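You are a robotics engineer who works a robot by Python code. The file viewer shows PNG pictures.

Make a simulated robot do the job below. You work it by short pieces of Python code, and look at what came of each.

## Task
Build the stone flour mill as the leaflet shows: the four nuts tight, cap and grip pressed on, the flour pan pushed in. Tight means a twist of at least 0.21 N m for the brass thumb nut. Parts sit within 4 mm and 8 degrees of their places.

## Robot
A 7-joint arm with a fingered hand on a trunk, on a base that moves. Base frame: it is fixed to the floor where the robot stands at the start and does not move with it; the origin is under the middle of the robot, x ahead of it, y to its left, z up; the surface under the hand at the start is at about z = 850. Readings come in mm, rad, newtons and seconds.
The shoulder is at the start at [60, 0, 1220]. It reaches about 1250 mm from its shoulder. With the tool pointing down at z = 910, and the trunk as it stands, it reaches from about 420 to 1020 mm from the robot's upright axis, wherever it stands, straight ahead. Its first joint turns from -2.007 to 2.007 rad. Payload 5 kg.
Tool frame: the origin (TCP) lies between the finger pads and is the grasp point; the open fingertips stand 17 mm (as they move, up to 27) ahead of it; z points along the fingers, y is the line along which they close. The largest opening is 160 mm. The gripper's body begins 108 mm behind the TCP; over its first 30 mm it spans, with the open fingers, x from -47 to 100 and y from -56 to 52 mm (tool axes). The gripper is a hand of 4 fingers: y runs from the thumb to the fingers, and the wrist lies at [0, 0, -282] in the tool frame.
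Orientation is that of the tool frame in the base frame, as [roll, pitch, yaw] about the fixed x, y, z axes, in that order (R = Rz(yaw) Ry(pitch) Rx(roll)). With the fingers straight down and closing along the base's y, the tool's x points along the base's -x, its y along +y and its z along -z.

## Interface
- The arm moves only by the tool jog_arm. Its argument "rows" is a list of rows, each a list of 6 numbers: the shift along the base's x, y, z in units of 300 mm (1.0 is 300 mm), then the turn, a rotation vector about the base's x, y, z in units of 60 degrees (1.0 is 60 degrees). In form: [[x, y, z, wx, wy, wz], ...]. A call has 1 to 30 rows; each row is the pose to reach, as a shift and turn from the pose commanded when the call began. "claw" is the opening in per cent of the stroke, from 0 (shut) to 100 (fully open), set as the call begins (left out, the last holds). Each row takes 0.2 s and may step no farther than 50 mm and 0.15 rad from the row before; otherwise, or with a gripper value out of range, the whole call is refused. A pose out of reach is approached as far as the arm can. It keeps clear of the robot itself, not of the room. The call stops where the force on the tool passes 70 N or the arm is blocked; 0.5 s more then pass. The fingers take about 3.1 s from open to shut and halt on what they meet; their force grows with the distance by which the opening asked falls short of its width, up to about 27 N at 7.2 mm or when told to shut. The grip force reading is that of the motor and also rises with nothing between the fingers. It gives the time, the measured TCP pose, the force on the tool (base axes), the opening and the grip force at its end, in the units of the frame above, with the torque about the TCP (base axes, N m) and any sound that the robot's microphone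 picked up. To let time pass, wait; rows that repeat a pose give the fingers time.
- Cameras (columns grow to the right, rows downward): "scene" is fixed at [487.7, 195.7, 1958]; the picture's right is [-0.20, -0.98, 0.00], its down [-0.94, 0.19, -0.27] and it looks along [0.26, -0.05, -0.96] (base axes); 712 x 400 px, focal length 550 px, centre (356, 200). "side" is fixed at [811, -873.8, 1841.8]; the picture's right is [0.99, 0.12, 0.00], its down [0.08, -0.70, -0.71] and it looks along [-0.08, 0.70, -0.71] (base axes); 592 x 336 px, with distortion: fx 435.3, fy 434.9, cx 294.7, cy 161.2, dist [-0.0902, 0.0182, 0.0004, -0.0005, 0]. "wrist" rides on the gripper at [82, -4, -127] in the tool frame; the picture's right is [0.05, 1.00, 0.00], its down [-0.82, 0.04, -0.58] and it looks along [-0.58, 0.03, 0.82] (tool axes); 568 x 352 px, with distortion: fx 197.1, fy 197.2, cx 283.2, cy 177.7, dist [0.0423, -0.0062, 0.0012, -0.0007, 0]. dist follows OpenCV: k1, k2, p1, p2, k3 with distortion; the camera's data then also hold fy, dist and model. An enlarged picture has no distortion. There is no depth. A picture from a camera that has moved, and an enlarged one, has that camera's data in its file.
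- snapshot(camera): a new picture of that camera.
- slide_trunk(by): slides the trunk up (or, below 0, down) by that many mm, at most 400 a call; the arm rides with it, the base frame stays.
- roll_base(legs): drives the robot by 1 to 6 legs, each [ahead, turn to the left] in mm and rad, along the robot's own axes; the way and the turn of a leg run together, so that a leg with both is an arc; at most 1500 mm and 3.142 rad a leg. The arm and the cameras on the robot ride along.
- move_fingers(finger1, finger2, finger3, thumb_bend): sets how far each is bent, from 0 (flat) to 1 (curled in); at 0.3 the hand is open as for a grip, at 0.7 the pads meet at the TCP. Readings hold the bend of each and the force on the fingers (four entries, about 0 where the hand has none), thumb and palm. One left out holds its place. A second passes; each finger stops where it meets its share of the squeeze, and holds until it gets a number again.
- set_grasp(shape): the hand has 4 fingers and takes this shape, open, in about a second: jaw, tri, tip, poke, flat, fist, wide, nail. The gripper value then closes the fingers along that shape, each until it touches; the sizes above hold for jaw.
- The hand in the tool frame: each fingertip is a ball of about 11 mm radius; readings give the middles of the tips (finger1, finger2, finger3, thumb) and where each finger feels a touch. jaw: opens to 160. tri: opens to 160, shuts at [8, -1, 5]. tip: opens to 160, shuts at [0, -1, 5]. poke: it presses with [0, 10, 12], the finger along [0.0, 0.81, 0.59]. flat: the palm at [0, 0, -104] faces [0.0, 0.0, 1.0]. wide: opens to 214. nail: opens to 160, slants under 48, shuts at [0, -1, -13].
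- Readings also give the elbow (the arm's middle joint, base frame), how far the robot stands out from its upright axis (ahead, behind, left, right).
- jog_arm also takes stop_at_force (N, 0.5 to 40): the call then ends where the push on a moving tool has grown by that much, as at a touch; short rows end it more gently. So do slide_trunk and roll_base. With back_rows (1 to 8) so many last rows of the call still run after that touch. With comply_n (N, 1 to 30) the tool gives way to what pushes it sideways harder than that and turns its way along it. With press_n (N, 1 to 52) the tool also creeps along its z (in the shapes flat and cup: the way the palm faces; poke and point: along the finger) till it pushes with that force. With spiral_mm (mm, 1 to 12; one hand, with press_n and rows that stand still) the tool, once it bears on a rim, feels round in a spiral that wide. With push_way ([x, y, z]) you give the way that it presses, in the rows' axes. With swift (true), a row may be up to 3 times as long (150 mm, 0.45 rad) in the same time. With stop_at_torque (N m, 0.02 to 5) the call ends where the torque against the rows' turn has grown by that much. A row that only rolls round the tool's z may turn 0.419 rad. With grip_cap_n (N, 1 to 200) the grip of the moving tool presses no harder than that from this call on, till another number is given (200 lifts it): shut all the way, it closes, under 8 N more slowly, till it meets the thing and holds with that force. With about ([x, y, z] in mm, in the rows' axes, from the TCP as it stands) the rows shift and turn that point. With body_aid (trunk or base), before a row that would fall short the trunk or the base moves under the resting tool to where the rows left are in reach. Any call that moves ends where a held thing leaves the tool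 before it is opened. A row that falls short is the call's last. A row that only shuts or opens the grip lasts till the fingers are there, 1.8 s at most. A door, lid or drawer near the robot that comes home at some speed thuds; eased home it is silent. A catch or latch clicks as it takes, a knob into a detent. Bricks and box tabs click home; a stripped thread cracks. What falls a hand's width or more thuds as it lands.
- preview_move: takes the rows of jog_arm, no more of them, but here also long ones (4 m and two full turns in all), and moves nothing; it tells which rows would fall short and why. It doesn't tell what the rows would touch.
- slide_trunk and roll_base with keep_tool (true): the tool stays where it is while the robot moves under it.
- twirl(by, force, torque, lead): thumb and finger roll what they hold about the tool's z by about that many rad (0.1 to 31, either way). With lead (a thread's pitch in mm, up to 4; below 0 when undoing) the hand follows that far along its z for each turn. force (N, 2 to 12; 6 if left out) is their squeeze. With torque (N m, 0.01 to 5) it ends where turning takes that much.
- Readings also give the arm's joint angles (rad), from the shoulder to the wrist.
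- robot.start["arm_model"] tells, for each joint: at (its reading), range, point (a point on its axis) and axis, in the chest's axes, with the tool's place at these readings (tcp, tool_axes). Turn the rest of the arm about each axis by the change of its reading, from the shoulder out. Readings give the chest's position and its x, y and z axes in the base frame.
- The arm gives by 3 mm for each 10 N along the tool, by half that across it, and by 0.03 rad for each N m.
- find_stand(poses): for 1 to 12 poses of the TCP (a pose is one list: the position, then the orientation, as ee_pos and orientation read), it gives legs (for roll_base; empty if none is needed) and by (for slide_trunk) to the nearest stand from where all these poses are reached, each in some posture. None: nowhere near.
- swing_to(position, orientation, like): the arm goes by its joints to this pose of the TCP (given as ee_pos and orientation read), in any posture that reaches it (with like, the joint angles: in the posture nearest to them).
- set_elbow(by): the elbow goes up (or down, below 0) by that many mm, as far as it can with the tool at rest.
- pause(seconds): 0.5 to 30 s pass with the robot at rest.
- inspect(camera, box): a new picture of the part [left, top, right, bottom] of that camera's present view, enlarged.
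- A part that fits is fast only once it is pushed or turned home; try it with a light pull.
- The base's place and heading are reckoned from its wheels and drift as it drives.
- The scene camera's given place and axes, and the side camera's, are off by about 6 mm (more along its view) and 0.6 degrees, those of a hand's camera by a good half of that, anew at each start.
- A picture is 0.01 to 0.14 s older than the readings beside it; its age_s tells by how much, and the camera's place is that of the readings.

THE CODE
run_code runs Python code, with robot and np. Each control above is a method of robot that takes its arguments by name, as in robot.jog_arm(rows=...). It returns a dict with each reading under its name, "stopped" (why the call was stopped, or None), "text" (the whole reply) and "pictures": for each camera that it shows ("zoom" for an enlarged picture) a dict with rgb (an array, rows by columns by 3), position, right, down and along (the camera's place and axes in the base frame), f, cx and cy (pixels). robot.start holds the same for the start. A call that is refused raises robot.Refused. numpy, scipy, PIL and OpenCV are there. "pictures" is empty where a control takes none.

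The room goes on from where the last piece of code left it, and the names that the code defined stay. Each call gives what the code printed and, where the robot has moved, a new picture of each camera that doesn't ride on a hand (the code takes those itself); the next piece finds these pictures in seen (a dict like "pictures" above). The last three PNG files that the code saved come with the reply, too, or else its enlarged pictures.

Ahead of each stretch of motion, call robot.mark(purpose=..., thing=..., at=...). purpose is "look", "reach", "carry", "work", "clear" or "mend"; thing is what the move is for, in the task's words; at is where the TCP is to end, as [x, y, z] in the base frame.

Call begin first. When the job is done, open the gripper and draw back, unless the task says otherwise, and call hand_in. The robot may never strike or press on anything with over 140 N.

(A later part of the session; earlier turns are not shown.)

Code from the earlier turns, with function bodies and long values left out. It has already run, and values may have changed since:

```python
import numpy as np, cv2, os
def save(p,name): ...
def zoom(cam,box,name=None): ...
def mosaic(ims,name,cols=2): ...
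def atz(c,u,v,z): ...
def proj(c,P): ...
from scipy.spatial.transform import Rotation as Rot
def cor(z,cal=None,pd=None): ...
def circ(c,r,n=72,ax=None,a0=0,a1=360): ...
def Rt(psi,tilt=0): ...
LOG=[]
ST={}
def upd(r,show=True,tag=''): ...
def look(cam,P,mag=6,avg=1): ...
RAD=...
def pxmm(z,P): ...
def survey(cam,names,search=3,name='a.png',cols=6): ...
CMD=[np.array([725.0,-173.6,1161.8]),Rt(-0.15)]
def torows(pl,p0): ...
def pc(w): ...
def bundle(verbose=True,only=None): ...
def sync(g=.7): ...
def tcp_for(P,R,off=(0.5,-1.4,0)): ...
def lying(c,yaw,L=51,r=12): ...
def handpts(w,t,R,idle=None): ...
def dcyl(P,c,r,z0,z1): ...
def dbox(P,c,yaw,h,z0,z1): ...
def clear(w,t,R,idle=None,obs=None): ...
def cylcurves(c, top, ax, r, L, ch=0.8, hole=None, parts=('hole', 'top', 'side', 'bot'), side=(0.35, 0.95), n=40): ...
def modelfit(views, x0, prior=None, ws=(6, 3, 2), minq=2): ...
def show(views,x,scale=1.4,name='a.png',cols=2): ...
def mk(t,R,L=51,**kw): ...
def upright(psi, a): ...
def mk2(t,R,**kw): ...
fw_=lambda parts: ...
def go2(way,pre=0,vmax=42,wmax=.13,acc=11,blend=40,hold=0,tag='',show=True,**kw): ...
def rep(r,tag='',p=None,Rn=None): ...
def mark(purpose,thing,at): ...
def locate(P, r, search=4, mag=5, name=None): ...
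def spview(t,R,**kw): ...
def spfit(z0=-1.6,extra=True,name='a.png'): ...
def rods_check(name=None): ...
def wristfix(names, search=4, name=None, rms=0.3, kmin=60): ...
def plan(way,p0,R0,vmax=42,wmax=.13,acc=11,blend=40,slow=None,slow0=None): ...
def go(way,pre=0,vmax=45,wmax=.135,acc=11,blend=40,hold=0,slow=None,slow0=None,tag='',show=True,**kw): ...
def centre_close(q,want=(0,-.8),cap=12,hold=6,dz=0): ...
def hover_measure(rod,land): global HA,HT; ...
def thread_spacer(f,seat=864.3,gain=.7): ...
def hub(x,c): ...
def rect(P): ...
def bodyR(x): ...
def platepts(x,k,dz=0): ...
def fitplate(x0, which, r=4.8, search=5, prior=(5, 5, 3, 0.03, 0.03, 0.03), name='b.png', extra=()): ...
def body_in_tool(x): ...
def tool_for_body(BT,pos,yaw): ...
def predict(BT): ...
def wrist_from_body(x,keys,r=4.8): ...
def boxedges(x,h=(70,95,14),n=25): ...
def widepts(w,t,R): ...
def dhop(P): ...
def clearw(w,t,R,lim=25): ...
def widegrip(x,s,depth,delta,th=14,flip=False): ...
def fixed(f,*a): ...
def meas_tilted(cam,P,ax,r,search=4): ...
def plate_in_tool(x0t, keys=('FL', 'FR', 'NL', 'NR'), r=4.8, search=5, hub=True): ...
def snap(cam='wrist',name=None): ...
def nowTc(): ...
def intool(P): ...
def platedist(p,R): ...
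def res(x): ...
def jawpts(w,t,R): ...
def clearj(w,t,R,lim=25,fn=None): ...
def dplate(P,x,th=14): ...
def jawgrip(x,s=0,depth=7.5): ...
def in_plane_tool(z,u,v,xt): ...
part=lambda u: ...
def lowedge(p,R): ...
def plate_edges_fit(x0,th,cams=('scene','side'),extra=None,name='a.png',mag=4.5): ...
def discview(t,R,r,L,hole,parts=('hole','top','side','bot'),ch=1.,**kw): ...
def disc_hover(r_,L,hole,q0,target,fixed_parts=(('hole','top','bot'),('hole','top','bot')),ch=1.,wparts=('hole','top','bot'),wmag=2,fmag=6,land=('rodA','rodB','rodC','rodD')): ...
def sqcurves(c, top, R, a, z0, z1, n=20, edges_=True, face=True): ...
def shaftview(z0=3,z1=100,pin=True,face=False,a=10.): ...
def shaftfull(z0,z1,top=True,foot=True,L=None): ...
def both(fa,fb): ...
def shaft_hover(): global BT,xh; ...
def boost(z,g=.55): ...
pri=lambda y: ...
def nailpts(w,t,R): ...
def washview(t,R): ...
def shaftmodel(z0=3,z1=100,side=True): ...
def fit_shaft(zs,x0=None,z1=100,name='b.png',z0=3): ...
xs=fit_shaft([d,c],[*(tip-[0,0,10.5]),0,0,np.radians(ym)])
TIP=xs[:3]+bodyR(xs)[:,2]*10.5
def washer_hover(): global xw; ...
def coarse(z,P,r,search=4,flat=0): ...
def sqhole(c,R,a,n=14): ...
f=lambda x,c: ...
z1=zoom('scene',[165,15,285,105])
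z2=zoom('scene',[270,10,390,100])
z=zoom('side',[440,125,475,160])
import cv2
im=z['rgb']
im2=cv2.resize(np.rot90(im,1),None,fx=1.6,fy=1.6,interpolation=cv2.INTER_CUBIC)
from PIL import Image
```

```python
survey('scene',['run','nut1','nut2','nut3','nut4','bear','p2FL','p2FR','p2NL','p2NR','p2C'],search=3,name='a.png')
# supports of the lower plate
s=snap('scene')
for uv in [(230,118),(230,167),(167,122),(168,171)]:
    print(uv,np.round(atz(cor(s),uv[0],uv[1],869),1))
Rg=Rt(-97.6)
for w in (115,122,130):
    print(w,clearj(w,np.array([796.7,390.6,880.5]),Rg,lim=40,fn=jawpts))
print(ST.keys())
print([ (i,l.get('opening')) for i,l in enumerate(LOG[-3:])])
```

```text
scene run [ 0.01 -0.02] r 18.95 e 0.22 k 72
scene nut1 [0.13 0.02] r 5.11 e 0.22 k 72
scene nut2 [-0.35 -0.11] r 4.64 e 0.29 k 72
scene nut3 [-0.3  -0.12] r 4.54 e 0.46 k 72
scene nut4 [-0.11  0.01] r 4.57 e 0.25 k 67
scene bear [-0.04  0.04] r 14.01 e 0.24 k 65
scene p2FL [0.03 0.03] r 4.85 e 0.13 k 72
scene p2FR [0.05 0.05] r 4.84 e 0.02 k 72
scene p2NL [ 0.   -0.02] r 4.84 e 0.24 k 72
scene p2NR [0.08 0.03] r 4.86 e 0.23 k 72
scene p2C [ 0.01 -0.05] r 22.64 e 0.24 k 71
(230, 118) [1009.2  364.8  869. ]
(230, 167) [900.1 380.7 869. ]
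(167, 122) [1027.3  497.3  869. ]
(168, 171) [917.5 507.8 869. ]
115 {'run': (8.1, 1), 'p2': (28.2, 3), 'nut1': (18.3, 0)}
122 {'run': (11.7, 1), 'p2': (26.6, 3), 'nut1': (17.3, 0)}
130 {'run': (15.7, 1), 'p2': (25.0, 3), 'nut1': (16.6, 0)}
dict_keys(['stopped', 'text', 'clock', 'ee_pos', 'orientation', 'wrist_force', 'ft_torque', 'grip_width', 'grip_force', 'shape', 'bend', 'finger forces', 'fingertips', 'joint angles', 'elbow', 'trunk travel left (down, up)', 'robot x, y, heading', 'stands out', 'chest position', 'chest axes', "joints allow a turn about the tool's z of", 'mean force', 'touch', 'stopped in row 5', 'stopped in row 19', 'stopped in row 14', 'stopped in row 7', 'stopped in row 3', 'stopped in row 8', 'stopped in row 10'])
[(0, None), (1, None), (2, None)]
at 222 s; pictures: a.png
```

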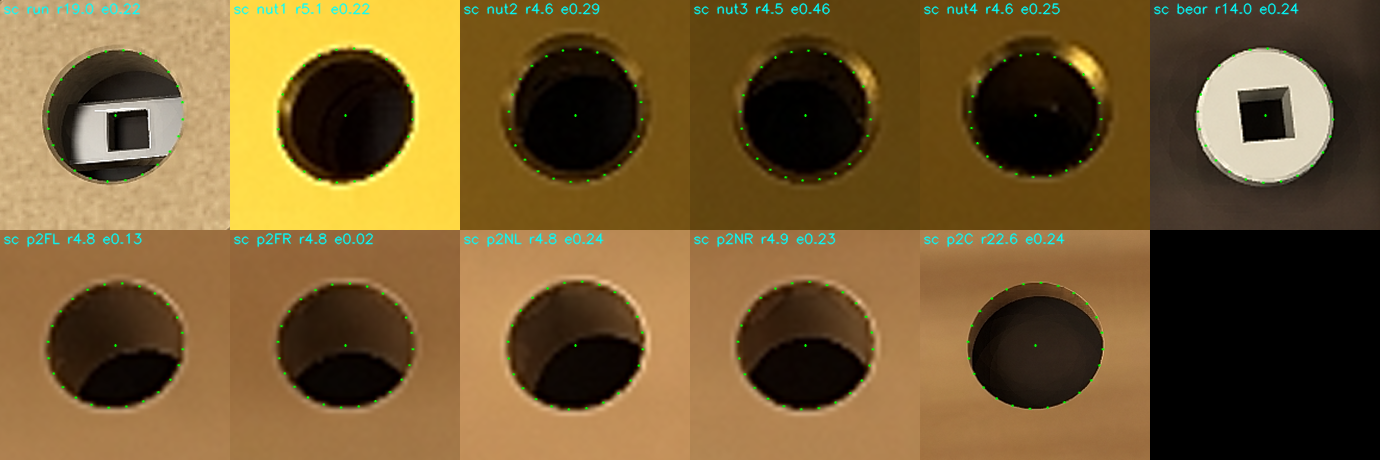

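```python
Rg=Rt(-95.8)
RUN=np.array([796.7,390.6,884.5])
tg=tcp_for([796.7,390.6,881.0],Rg,off=(0,-1.0,0))
mark('reach','runner stone',tg)
r=robot.set_grasp(shape='jaw'); upd(r,False); rep(r)
r=go([(np.array([tg[0],tg[1],975.]),Rg),(tg,None)],claw=pc(121),blend=60,slow=(35,14),hold=1)
snap('wrist','a.png')
q=locate([796.7,390.6,883.5],19,search=5,mag=3,name='b.png'); print(q)
```

```text
t222.4 p[672.1, -122.4, 1097.0] psi -97.5 F[0.4, -0.9, -0.5] T[0.02, 0.01, 0.0] w159.0 g0.1 ff[0.1, 0.0, 0.0, 0.0, 0.0, 0.0] 
 t226.8 p[797.1, 388.8, 878.7] psi -95.8 F[-0.8, -0.1, 1.0] T[0.01, 0.0, 0.01] w120.7 g0.1 ff[0.1, 0.0, 0.0, 0.1, 0.0, 0.0] err[-0.6 -1.7 -2.3] [-0.4   0.07  0.02] 
(array([ 2.01, -0.5 , -4.67]), {'z': {'position': array([ 802.4,  470.7, 1004.9]), 'right': array([ 1.  , -0.05, -0.  ]), 'down': array([-0.04, -0.81,  0.58]), 'along': array([-0.03, -0.58, -0.81]), 'f': 592.2, 'cx': 290.9, 'cy': 207.2, 'age_s': 0.078, 'rgb': array([[[37, 28, 23],
        [39, 29, 24],
        [37, 27, 22],
        ...,
        [56, 41, 29],
        [57, 43, 31],
        [56, 41, 30]],

       [[39, 29, 23],
        [40, 29, 24],
        [38, 28, 22],
        ...,
        [57, 42, 30],
        [59, 43, 31],
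        [58, 43, 30]],

       [[40, 31, 24],
        [40, 29, 23],
        [40, 30, 23],
        ...,
        [57, 41, 29],
        [57, 41, 29],
        [58, 43, 30]],

       ...,

       [[72, 36, 18],
        [76, 38, 20],
        [79, 40, 21],
        ...,
        [17, 14, 10],
        [21, 17, 12],
        [19, 14, 10]],

       [[70, 35, 17],
        [75, 38, 20],
        [77, 38, 20],
        ...,
        [19, 17, 11],
        [19, 16, 10],
        [19, 15, 10]],

       [[68, 34, 15],
        [75, 38, 19],
        [79, 40, 21],
        ...,
        [20, 17, 11],
        [19, 16, 10],
        [20, 16, 10]]], shape=(351, 568, 3), dtype=uint8), 'cam': 'wrist', 'T': (array([797.6 , 388.07, 878.84]), array([[ 0.1 ,  0.99, -0.  ],
       [ 0.99, -0.1 , -0.01],
       [-0.01, -0.  , -1.  ]])), 'pose': 't226.8', 'key': 'wrist464', '_g': array([[[38.12, 28.53, 23.25],
        [38.33, 28.41, 23.17],
        [37.83, 27.97, 22.5 ],
        ...,
        [56.37, 41.55, 29.66],
        [56.92, 42.09, 30.2 ],
        [56.87, 41.98, 30.23]],

       [[38.99, 29.17, 23.36],
        [39.05, 28.89, 23.18],
        [38.57, 28.47, 22.57],
        ...,
        [56.79, 41.48, 29.69],
        [57.42, 42.16, 30.09],
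        [57.54, 42.42, 30.15]],

       [[39.82, 30.05, 23.52],
        [39.82, 29.55, 23.14],
        [39.46, 29.12, 22.62],
        ...,
        [56.85, 41.27, 29.67],
        [57.43, 42.02, 29.98],
        [57.75, 42.56, 30.15]],

       ...,

       [[72.65, 36.09, 18.25],
        [75.13, 37.54, 19.44],
        [77.43, 38.76, 20.26],
        ...,
        [17.97, 14.91, 10.49],
        [19.04, 15.32, 10.78],
        [19.57, 15.23, 10.95]],

       [[71.77, 35.94, 17.69],
        [74.63, 37.46, 19.13],
        [77.41, 38.72, 20.3 ],
        ...,
        [18.87, 15.9 , 10.76],
        [19.22, 15.84, 10.47],
        [19.37, 15.44, 10.27]],

       [[70.87, 35.57, 16.89],
        [74.29, 37.4 , 18.74],
        [77.62, 38.97, 20.41],
        ...,
        [19.65, 16.56, 10.99],
        [19.42, 16.15, 10.34],
        [19.52, 15.8 , 10.07]]], shape=(351, 568, 3))}, 'n': 'x', 'x': array([797.32, 390.16, 883.5 ,  18.95]), 'e': np.float64(0.23710910655640133), 'k': 63, 'im': array([[[174, 143, 101],
        [175, 145, 102],
        [176, 146, 102],
        ...,
        [179, 149, 107],
        [179, 149, 108],
        [180, 150, 109]],

       [[175, 144, 102],
        [175, 145, 102],
        [174, 145, 101],
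        ...,
        [178, 148, 107],
        [179, 149, 108],
        [179, 149, 108]],

       [[176, 147, 104],
        [176, 147, 104],
        [176, 146, 104],
        ...,
        [178, 148, 107],
        [176, 146, 105],
        [178, 148, 108]],

       ...,

       [[ 57,  50,  44],
        [ 54,  46,  40],
        [ 54,  45,  39],
        ...,
        [ 30,  22,  14],
        [ 30,  23,  14],
        [ 29,  21,  13]],

       [[ 59,  52,  46],
        [ 58,  49,  44],
        [ 54,  46,  41],
        ...,
        [ 30,  22,  14],
        [ 30,  22,  15],
        [ 29,  22,  14]],

       [[ 60,  52,  48],
        [ 59,  51,  46],
        [ 57,  48,  43],
        ...,
        [ 29,  21,  14],
        [ 30,  22,  15],
        [ 29,  21,  15]]], shape=(230, 230, 3), dtype=uint8), 'uv': array([285.96, 176.66])})
at 227 s; pictures: scene, side, a.png, b.png
```

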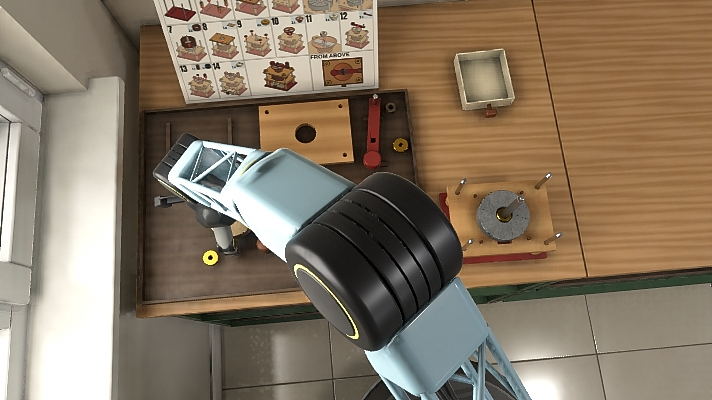

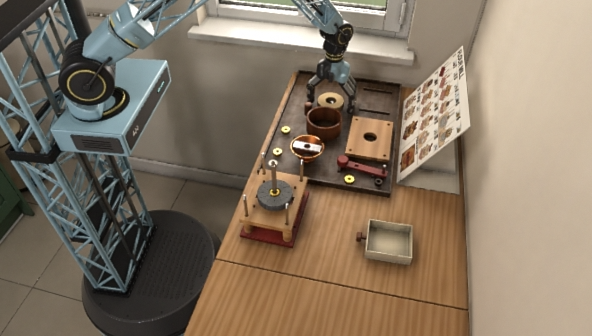

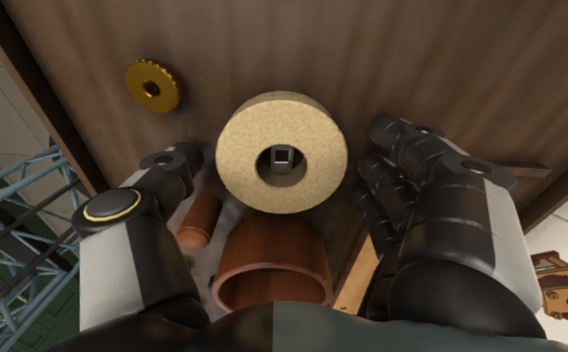

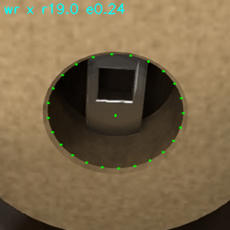

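```python
qq=q[0]
r=centre_close(qq,want=(0,-0.8),cap=200,hold=5,dz=0.8)
print(ST['fingertips'],ST.get('touch'))
snap('wrist','a.png')
q=locate([796.7,390.6,883.5],19,search=5,mag=3,name='b.png'); print(q[0])
```

```text
t228.5 p[798.0, 391.2, 878.6] psi -95.8 F[-0.06, 0.3, -0.08] T[0.01, 0.01, -0.03] w89.9 g0.1 ff[0.0, 0.7, 0.0, 0.1, 1.5, 0.0] err[-0.2 -1.3 -3.2] [-0.39  0.13  0.02] touch: [-, [-1.3, 47.1, 7.3], -, [-0.7, -48.8, 3.8]]
[[29.6, 52.4, 5.8], [-0.1, 55.6, 7.5], [-29.8, 49.8, 6.4], [-0.1, -61.1, 4.0]] [None, [-1.3, 47.1, 7.3], None, [-0.7, -48.8, 3.8]]
[-0.8  -1.31 -2.81]
at 228 s; pictures: scene, side, a.png, b.png
```

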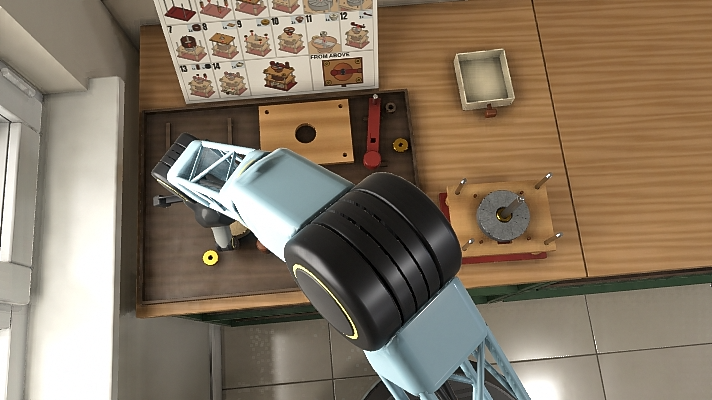

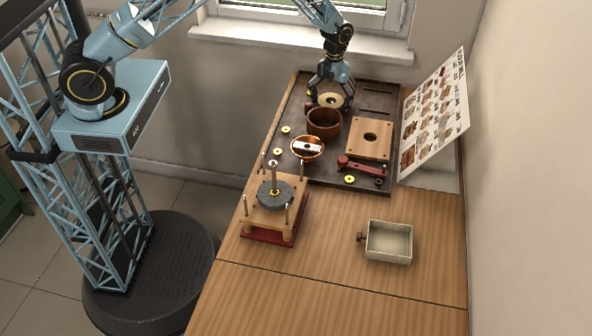

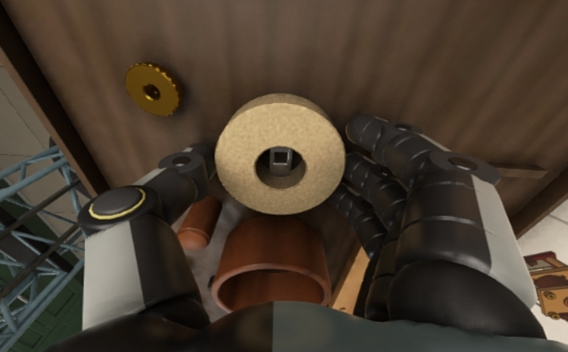

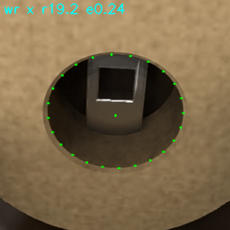

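```python
r=robot.snapshot(camera='wrist'); print(r['text'][:1500])
```

```text
taken
at 228 s; pictures: none, as the robot has not moved
```

```python
r=robot.jog_arm(rows=[[0,0,0,0,0,0]]*2,claw=0,grip_cap_n=200); upd(r,False); rep(r)
print(ST['fingertips'],ST.get('touch'))
print(TIP, np.round(xs,3))
q=locate([796.7,390.6,883.5],19,search=5,mag=3,name='b.png'); print(q[0])
```

```text
t229.4 p[797.9, 391.3, 878.4] psi -95.8 F[0.3, 0.0, -0.03] T[0.02, -0.02, 0.01] w84.3 g27.0 ff[4.8, 4.8, 5.3, 0.0, 17.0, 0.0] touch: [[27.2, 38.0, 5.7], [-1.0, 46.9, 5.8], [-26.1, 39.5, 5.7], [-0.8, -49.0, 3.8]]
[[30.7, 45.6, 5.8], [0.2, 55.1, 6.2], [-30.3, 45.7, 5.9], [-0.3, -59.0, 3.7]] [[27.2, 38.0, 5.7], [-1.0, 46.9, 5.8], [-26.1, 39.5, 5.7], [-0.8, -49.0, 3.8]]
[ 670.82 -122.67 1069.6 ] [ 670.82 -122.63 1059.1     0.      0.     -0.02]
[-0.93 -1.05 -2.99]
at 229 s; pictures: scene, side, b.png
```

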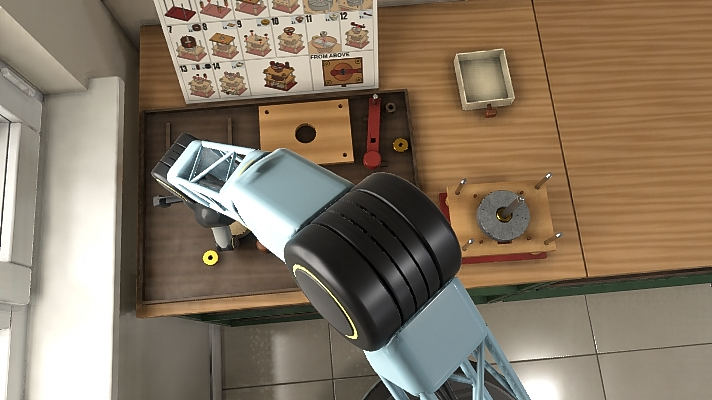

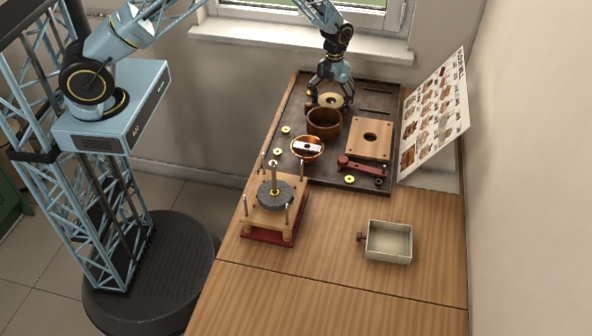

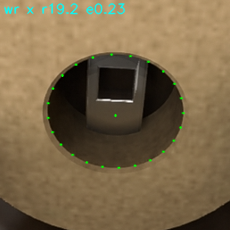

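```python
zs=[look('scene',[671,-122,1020],6,avg=2),look('side',[671,-122,1020],6,avg=2)]
xs2=fit_shaft(zs,x0=xs,name='b.png'); print(np.round(xs2,3))
save(zs[0],'a.png')
```

```text
shaft square top [ 670.27 -121.59 1061.88] lean [-0.35 -0.28] yaw -0.4 tip-hub [ -0.54   0.7  125.98] e 0.52 214
[ 670.26 -121.59 1061.88   -0.01   -0.01   -0.01]
at 229 s; pictures: b.png, a.png
```

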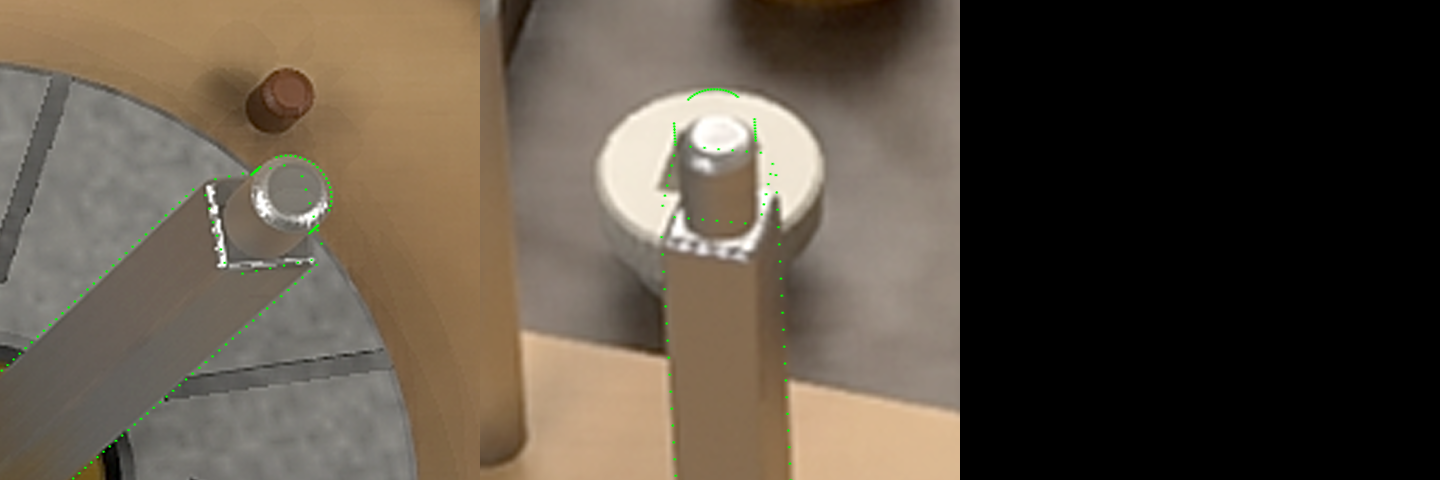

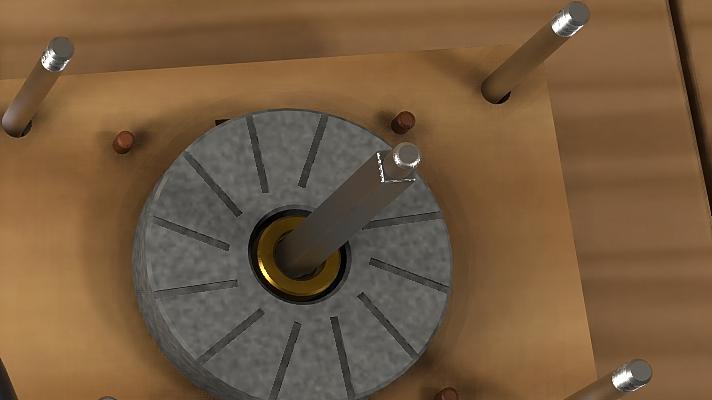

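```python
print(np.round(bodyR(xs),3), xs)
z=look('scene',[671,-122,1059],14,avg=3)
print(z['f'],z['rgb'].shape)
c_=cor(z)
uv=proj(c_,np.array([670.8,-122.6,1059.1]))
print(uv)
u0,v0=int(uv.ravel()[0]),int(uv.ravel()[1])
im=z['rgb'][v0-100:v0+100,u0-100:u0+100]
im=cv2.resize(im,None,fx=4,fy=4,interpolation=cv2.INTER_CUBIC).copy()
for yaw,col in ((-8,(0,255,0)),):
    Rz=Rot.from_euler('z',yaw,degrees=True).as_matrix()
    for a in [(5,5),(5,-5),(-5,5),(-5,-5)]:
        p=proj(c_,np.array([670.8,-122.6,1059.1])+Rz@np.array([a[0],a[1],0])).ravel()
        cv2.circle(im,(int((p[0]-u0+100+.5)*4),int((p[1]-v0+100+.5)*4)),3,col,-1)
Image.fromarray(im).save('a.png')
```

```text
[[ 1.    0.02  0.  ]
 [-0.02  1.   -0.  ]
 [-0.    0.    1.  ]] [ 670.82 -122.63 1059.1     0.      0.     -0.02]
7701.6 (400, 712, 3)
[361.77 200.19]
at 229 s; pictures: a.png
```

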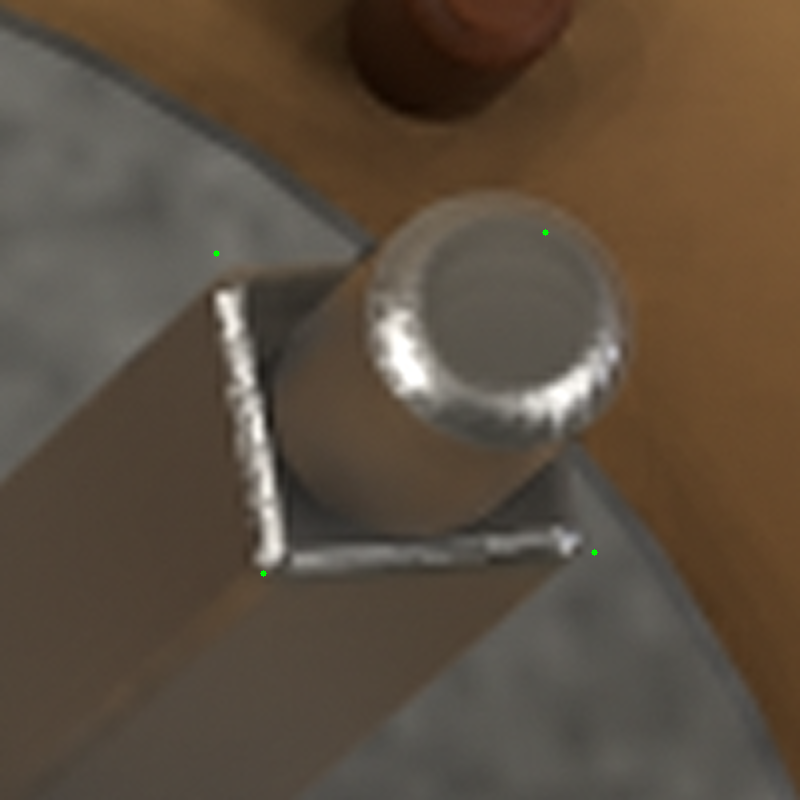

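```python
Rv=Rt(-97.6)
hov=tcp_for([670.8,-122.6,1100.5],Rv,off=(-0.3,-1.1,0))
mark('carry','runner stone',[hov[0],hov[1],976])
p0=CMD[0].copy()
r=go([(np.array([p0[0],p0[1],985.]),None),(np.array([700,10,1112.]),Rv),(hov+[0,0,6],None),(hov,None)],blend=50,slow0=(15,10),slow=(20,12),acc=9,hold=1)
snap('wrist','a.png')
z=look('side',[671,-122,1075],5); save(z,'b.png')
z=look('scene',[671,-122,1075],5); save(z,'c.png')
```

```text
t233.9 p[672.7, -122.4, 1099.2] psi -97.6 F[0.1, 0.4, -4.9] T[0.01, -0.03, -0.02] w83.1 g27.0 ff[8.8, 8.8, 9.5, 0.0, 26.4, 0.1] err[ 0.8  0.  -1.3] [-0.13  0.34  0.05] touch: [[26.9, 38.7, 6.2], [-1.2, 46.5, 6.5], [-26.8, 39.2, 5.7], [0.3, -48.6, 4.2]]
at 234 s; pictures: scene, side, a.png, b.png, c.png
```

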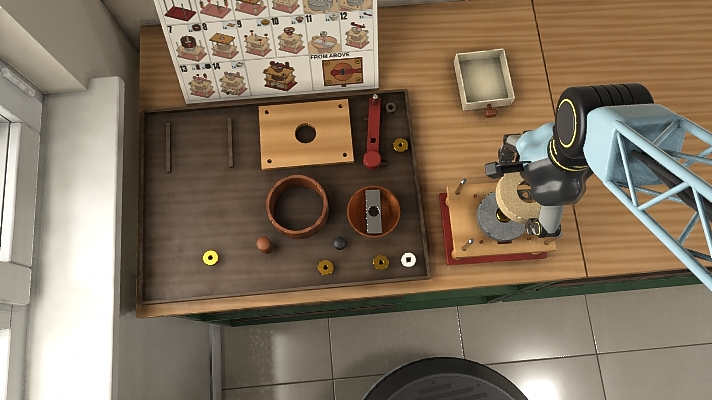

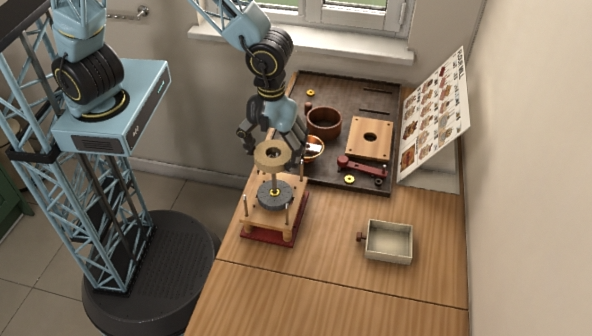

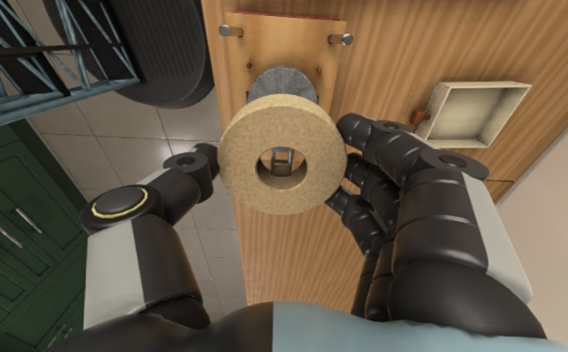

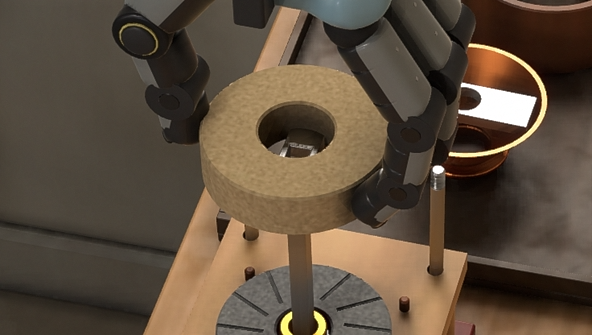

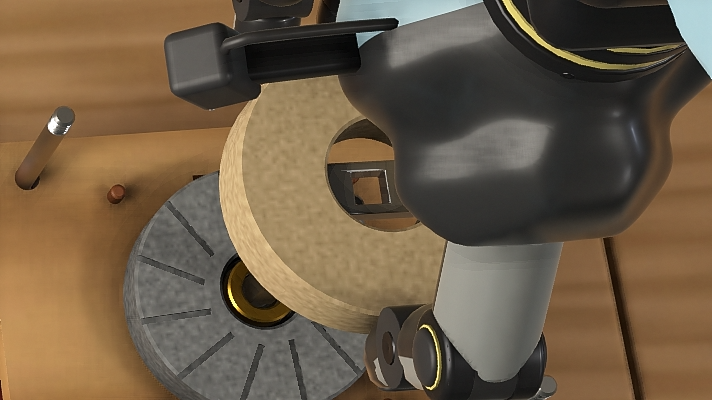

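```python
res=disc_hover(48,26,19,np.array([0,-1.1,-5.]),np.array([670.8,-122.6,1069.6]),wmag=2,fmag=5)
print(res)
```

```text
wrist rodA [-0.9  1.1] r 2.97 e 0.18 k 69
wrist rodB [-0.38  0.96] r 2.96 e 0.18 k 69
wrist rodC [-2.78  5.16] r 3.00 e nan k 0
wrist rodD [-2.97  0.93] r 2.90 e 0.33 k 11
fix from ['rodA', 'rodB'] [ 0.66 -1.03 -0.98] [-0.01 -0.    0.02] cost 0.6 true-cmd [ 0.59 -1.64 -2.13]
Traceback (most recent call last):
  File "code78", line 12, in disc_hover
    x,e,k=modelfit(vw,[*q0,0,0],lambda y:np.r_[(y[2]-q0[2])/2,y[3:5]/.03],ws=(8,5,3,2)); a=R@np.array([x[3],x[4],1]); a/=np.linalg.norm(a); top=t+R@x[:3]
          ~~~~~~~~^^^^^^^^^^^^^^^^^^^^^^^^^^^^^^^^^^^^^^^^^^^^^^^^^^^^^^^^^^^^^^^^^^^^^
  File "code24", line 20, in modelfit
    for C in f(x,c):
             ~^^^^^
  File "code78", line 4, in <lambda>
    return lambda x,c: cylcurves(c,t+R@x[:3],R@np.array([x[3],x[4],1.]),r,L,ch=ch,hole=hole,parts=parts,n=60,**kw)
                       ~~~~~~~~~^^^^^^^^^^^^^^^^^^^^^^^^^^^^^^^^^^^^^^^^^^^^^^^^^^^^^^^^^^^^^^^^^^^^^^^^^^^^^^^^^^
  File "code24", line 7, in cylcurves
    if 'hole' in parts and hole: out.append(arc(hole[1],hole[0],0,351,n))
                                                ~~~~^^^
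TypeError: 'int' object is not subscriptable
at 234 s; pictures: c.png
```

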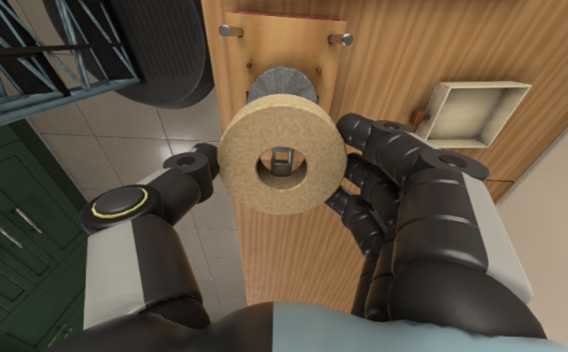

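```python
res=disc_hover(48,26,(19,1.0),np.array([0,-1.1,-5.]),np.array([670.8,-122.6,1069.6]),wmag=2,fmag=5,land=('rodA','rodB'))
print(res)
```

```text
wrist rodA [-0.01  0.01] r 2.97 e 0.13 k 70
wrist rodB [ 0.02 -0.02] r 2.95 e 0.20 k 68
fix from ['rodA', 'rodB'] [ 0.65 -1.02 -0.99] [-0.01 -0.    0.02] cost 0.6 true-cmd [ 0.58 -1.64 -2.15]
in tool [ 0.05 -0.3  -4.96] [-0.07 -0.15] e 0.22 118 | wrist: foot-target [ 1.25 -1.53  7.71] lean [-0.45 -0.35]
fixed: foot-target [ 1.14 -1.25  8.28] lean [-0.38 -0.01] e 0.20 169
(array([ 1.14, -1.25,  8.28]), array([ 1.25, -1.53,  7.71]), array([ 0.05, -0.3 , -4.96, -0.  , -0.  ]))
at 234 s; pictures: c.png, a.png
```

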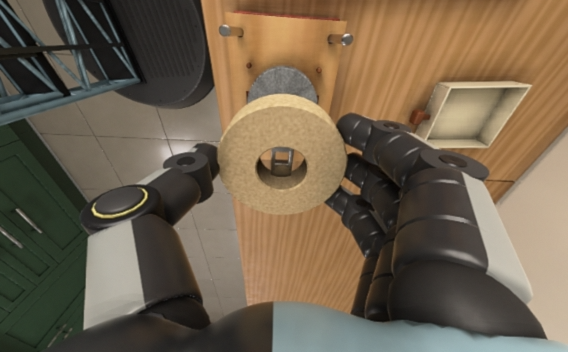

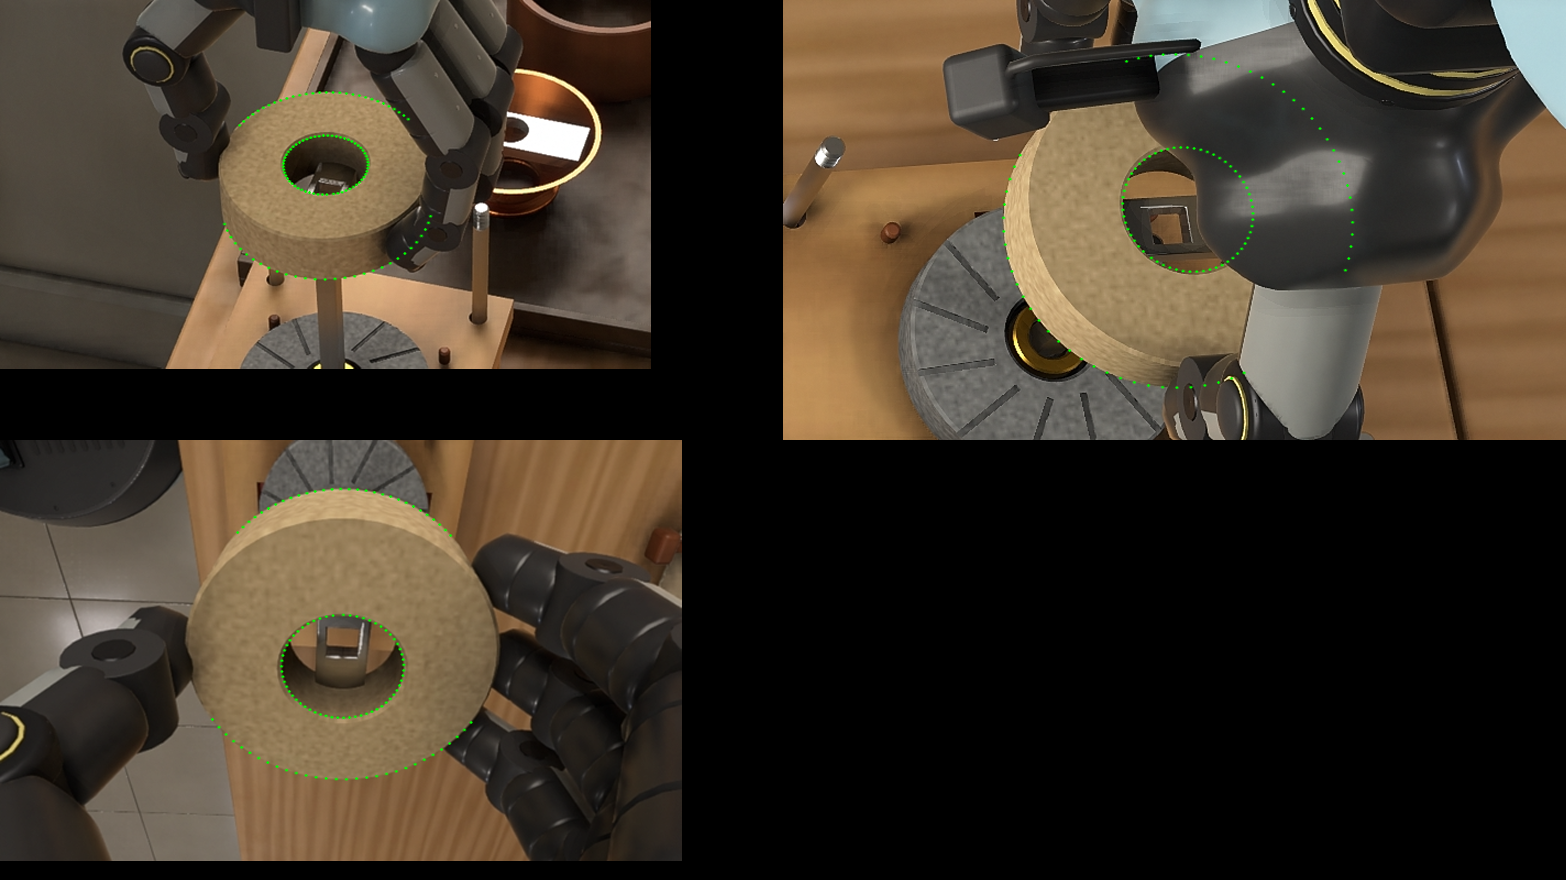

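```python
p0=CMD[0].copy()
a=p0+np.array([-1.15,1.4,-3.]); b=a.copy(); b[2]=p0[2]-8-(1069.6-954.4)-4
b[1]+=0.2
r=go([(a,None),(np.array([a[0],a[1],a[2]-30]),None),(b,None)],vmax=14,acc=4,blend=2,slow0=(6,3),stop_at_force=7)
print(r['text'][:300])
snap('wrist','a.png')
z=look('side',[671,-122,985],5); save(z,'b.png')
```

```text
t240.0 p[673.0, -121.3, 974.9] psi -97.6 F[-0.9, -0.1, -1.4] T[0.0, -0.04, 0.03] w83.1 g27.8 ff[9.4, 9.3, 10.1, 0.0, 27.4, 0.0] err[ 2.2 -0.5  1.6] [-0.31  0.25 -0.01] STOP: stopped in row 13: the force on the tool changed by as much as was asked; the commanded pose now lies on the row's line, as far along as the tool got touch: [[26.3, 38.7, 5.8], [-0.9, 47.3, 5.4], [-27.2, 39.0, 5.8], [0.4, -49.2, 3.6]] | stopped in row 13: the force on the tool changed by as much as was asked; the commanded pose now lies on the row's line, as far along as the tool got
clock: 240.0
ee_pos: [673.0, -121.3, 974.9]
orientation: [-3.138, 0.006, 1.438]
wrist_force: [-0.9, -0.1, -1.4]
ft_torque: [0.0, -0.04, 0.03]
grip_width: 83.1
grip_force: 27.8
shape: jaw
bend: [0.52, 0.48, 0.52, 0.48]
finger forces: [9.4, 9.3, 10.1, 0.0, 27.4, 0.0]
fingertips: [[30.7, 45.6, 5.8], [0
at 240 s; pictures: scene, side, a.png, b.png
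```

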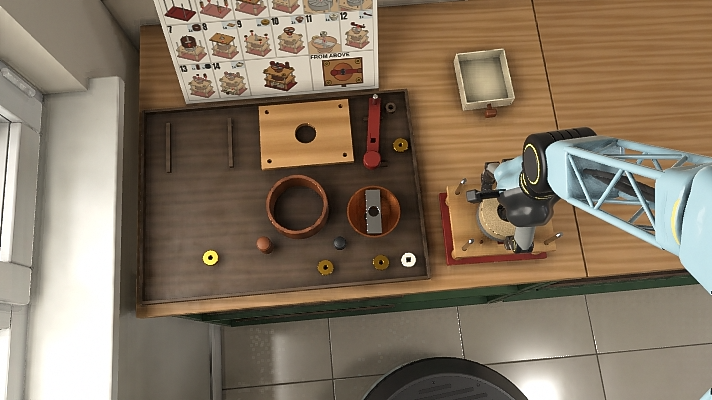

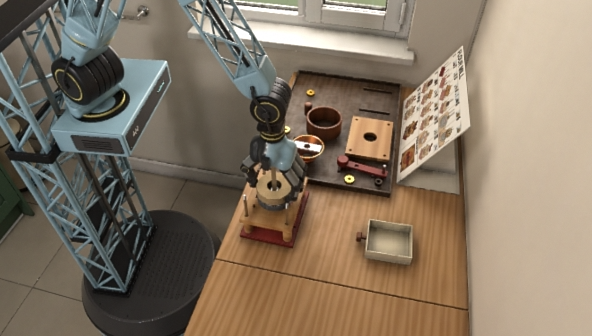

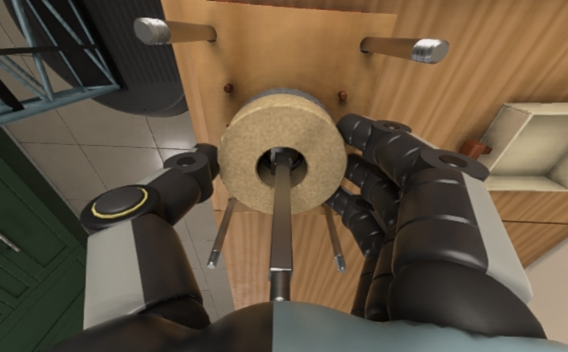

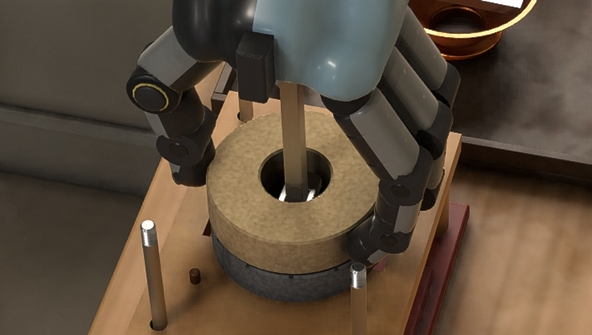

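```python
def ringcurves(x,c,ro=59,ri=53.5,L=60,parts=('in','top','bot')):
    top=np.array(x[:3]); ax=np.array([x[3],x[4],1.]) if len(x)>3 else np.array([0,0,1.])
    ax/=np.linalg.norm(ax)
    out=[]
    if 'in' in parts: out.append(circ(top,ri,n=60,ax=ax))
    if 'out' in parts: out.append(circ(top,ro,n=60,ax=ax))
    return out
zs=[look('scene',[780,255.5,900],5,avg=2),look('side',[780,255.5,900],6,avg=2)]
def rv(x,c):
    return cylcurves(c,np.array(x[:3]),np.array([0,0,-1.]),x[3],x[2]-858,ch=0.8,hole=(x[4],0.5),parts=('hole','top','bot'),n=60)
vw=[(boost(z),rv) for z in zs]
try:
    x_,e,k=modelfit(vw,[780,255.5,919,59,53.5],None,ws=(6,4,2)); print(np.round(x_,2),e,k)
    show(vw,x_,scale=1.2,name='a.png')
except Exception as ex:
    import traceback; traceback.print_exc()
for w in (134,140):
    print(w,clearj(w,np.array([780,255.5,912]),Rv,lim=40,fn=jawpts))
```

```text
[781.15 257.06 914.62  59.48  53.56] 0.46160101096634165 218
134 {'ring': (6.0, 1), 'p2': (16.2, 2)}
140 {'ring': (8.6, 0), 'p2': (14.8, 2)}
at 240 s; pictures: a.png
```

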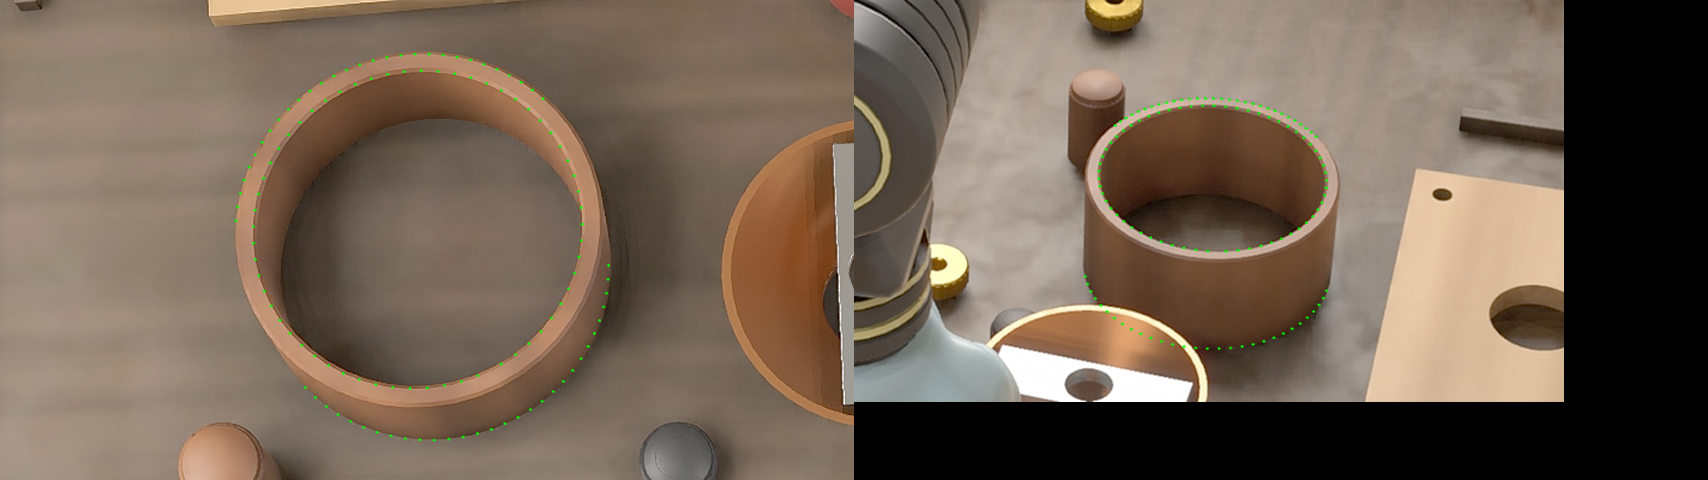

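```python
RING=np.array([781.15,257.06,914.6])
p0=CMD[0].copy()
mark('clear','runner stone',[p0[0],p0[1],1085])
r=go([(np.array([p0[0],p0[1],1075.]),None)],pre=3,claw=pc(125),slow0=(12,8))
z=look('side',[671,-122,985],5); save(z,'b.png')
tg=tcp_for([RING[0],RING[1],909.5],Rv,off=(0,-1.0,0))+[0.3,1.5,0]
mark('reach','casing ring',tg)
r=go([(np.array([690,-40,1075.]),None),(np.array([tg[0],tg[1],985.]),None),(tg,None)],claw=pc(142),blend=50,slow=(35,14),hold=1)
snap('wrist','a.png')
```

```text
t243.6 p[669.8, -121.4, 1073.8] psi -97.5 F[-0.1, 0.8, 0.0] T[0.01, 0.01, -0.05] w126.6 g0.0 ff[0.0, 0.0, 0.0, 0.0, 0.0, 0.1] err[-3.2 -0.1 -1.2] [-0.35 -0.05  0.11] 
 t247.0 p[780.3, 259.3, 908.6] psi -97.6 F[0.4, -0.4, 0.0] T[-0.04, 0.02, 0.0] w142.8 g0.0 ff[0.0, 0.0, 0.0, 0.0, 0.0, 0.1] err[-2.1  0.9 -0.9] [-0.38  0.2   0.05]
at 247 s; pictures: scene, side, b.png, a.png
```

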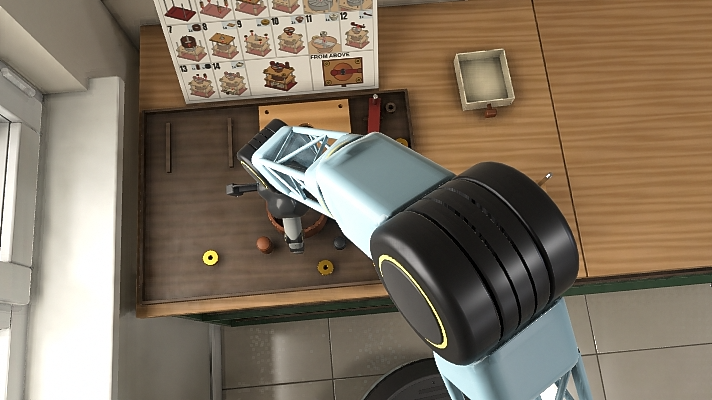

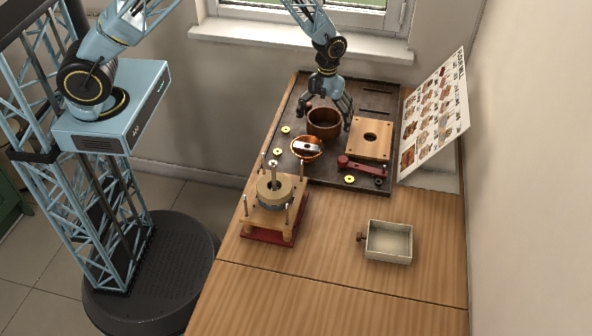

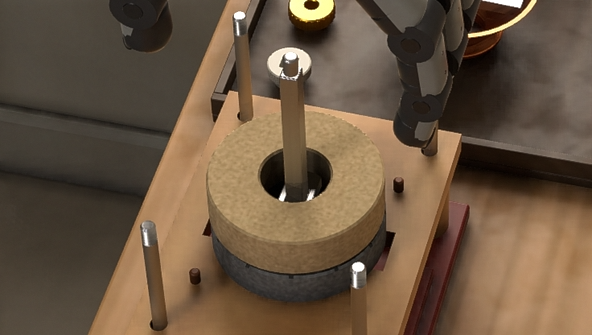

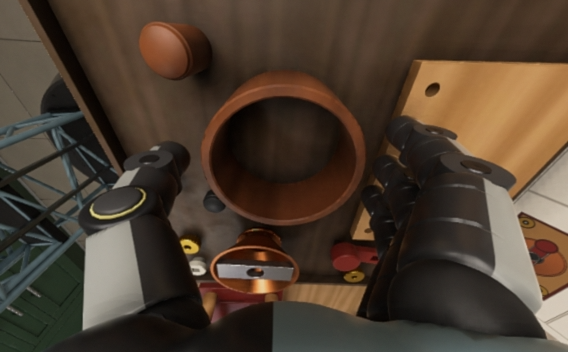

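```python
def intool_disc(r_,L,hole,q0,parts=('hole','top','bot'),mag=1.5,ch=0.8,name='b.png',zs=2,P=None):
    t,R=nowTc()
    z=look('wrist',t+R@np.array(q0) if P is None else P,mag,avg=1)
    vw=[(boost(z),discview(t,R,r_,L,hole,parts=parts,ch=ch))]
    x,e,k=modelfit(vw,[*q0,0,0],lambda y:np.r_[(y[2]-q0[2])/zs,y[3:5]/.03],ws=(8,5,3,2))
    print('in tool',np.round(x[:3],2),np.round(np.degrees(x[3:5]),2),'e %.2f'%e,k)
    if name: show(vw,x,scale=1.3,name=name,cols=1)
    return x
snap('wrist')
xq=intool_disc(59.5,56.6,(53.5,0.5),[-1,0,-6.])
```

```text
in tool [-0.83  0.03 -6.56] [0.55 0.62] e 0.48 113
at 247 s; pictures: b.png
```

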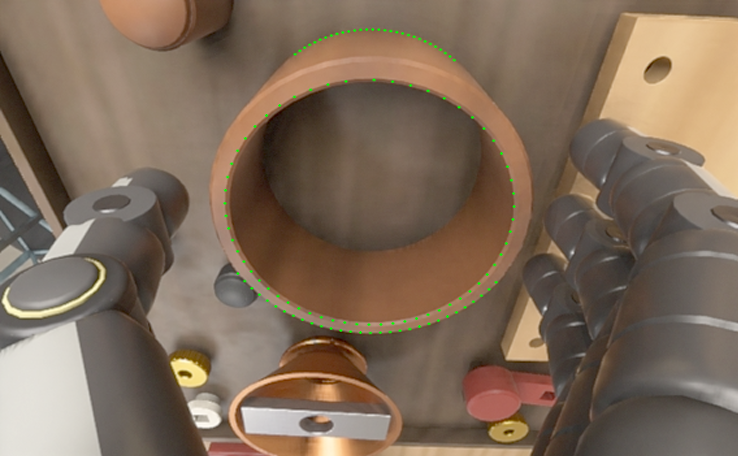

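```python
r=centre_close(xq[:3],want=(0,-0.6),cap=200,hold=8)
print(ST['fingertips'])
if ST['grip_force']>20 and min(ST['finger forces'][:3])>1.5:
    hov=tcp_for([670.75,-122.24,1037],Rv,off=(0,-0.6,0))
    mark('carry','casing ring',[hov[0],hov[1],980])
    p0=CMD[0].copy()
    r=go([(np.array([p0[0],p0[1],1030.]),None),(np.array([700,-15,1142.]),None),(np.array([hov[0],hov[1],1142.]),None),(hov,None)],blend=40,slow0=(15,10),slow=(25,12),acc=10,hold=1)
    res=disc_hover(59.5,56.6,(53.5,0.5),np.array([0,-0.6,-6.5]),np.array([670.75,-122.24,980.4]),ch=0.8,wmag=1.5,fmag=4.5,land=('rodA','rodB'))
```

```text
t249.3 p[781.2, 257.4, 907.7] psi -97.6 F[-0.07, 0.05, -0.06] T[-0.04, -0.02, 0.02] w107.9 g13.9 ff[0.9, 0.0, 0.9, 0.0, 1.3, 0.0] err[-1.8 -0.1 -1.8] [-0.39  0.09  0.05] touch: [[26.1, 48.6, 4.8], -, [-26.4, 48.8, 5.9], [-2.6, -65.3, -2.1]]
[[29.7, 56.9, 6.3], [0.0, 69.7, 6.5], [-30.7, 56.6, 4.6], [-0.1, -76.3, 3.9]]
at 249 s; pictures: scene, side
```

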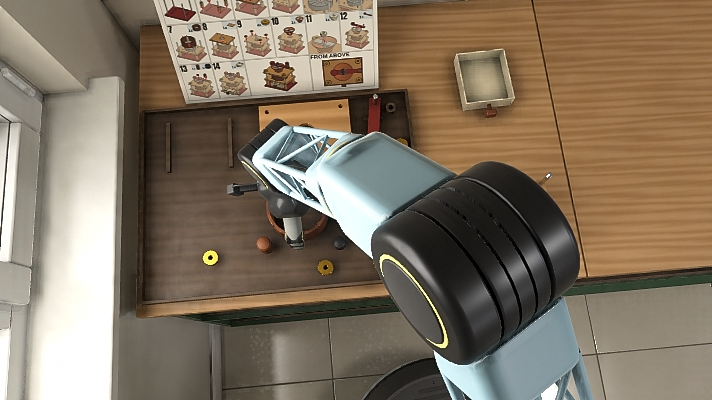

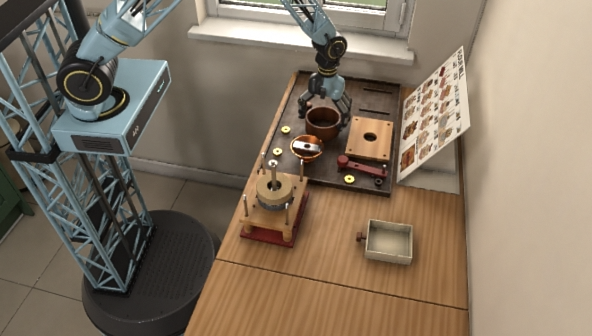

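```python
r=robot.jog_arm(rows=[[0,0,0,0,0,0]]*2,claw=0,grip_cap_n=200); upd(r,False); rep(r)
print(ST['fingertips'])
snap('wrist','a.png')
xq=intool_disc(59.5,56.6,(53.5,0.5),[0,-4,-6.5])
```

```text
t249.9 p[781.0, 257.5, 907.8] psi -97.6 F[-0.31, 0.0, 0.36] T[0.01, -0.05, 0.01] w103.1 g27.5 ff[10.3, 8.4, 10.3, 0.0, 29.3, 0.0] touch: [[27.8, 51.0, 6.3], [0.6, 58.2, 6.5], [-26.7, 50.8, 5.5], [-0.6, -62.2, 1.3]]
[[30.4, 58.0, 5.9], [0.0, 66.7, 6.6], [-30.2, 59.2, 5.9], [-0.2, -71.1, 4.3]]
in tool [-0.14 -2.31 -6.86] [0.52 0.2 ] e 0.43 115
at 250 s; pictures: scene, side, a.png, b.png
```

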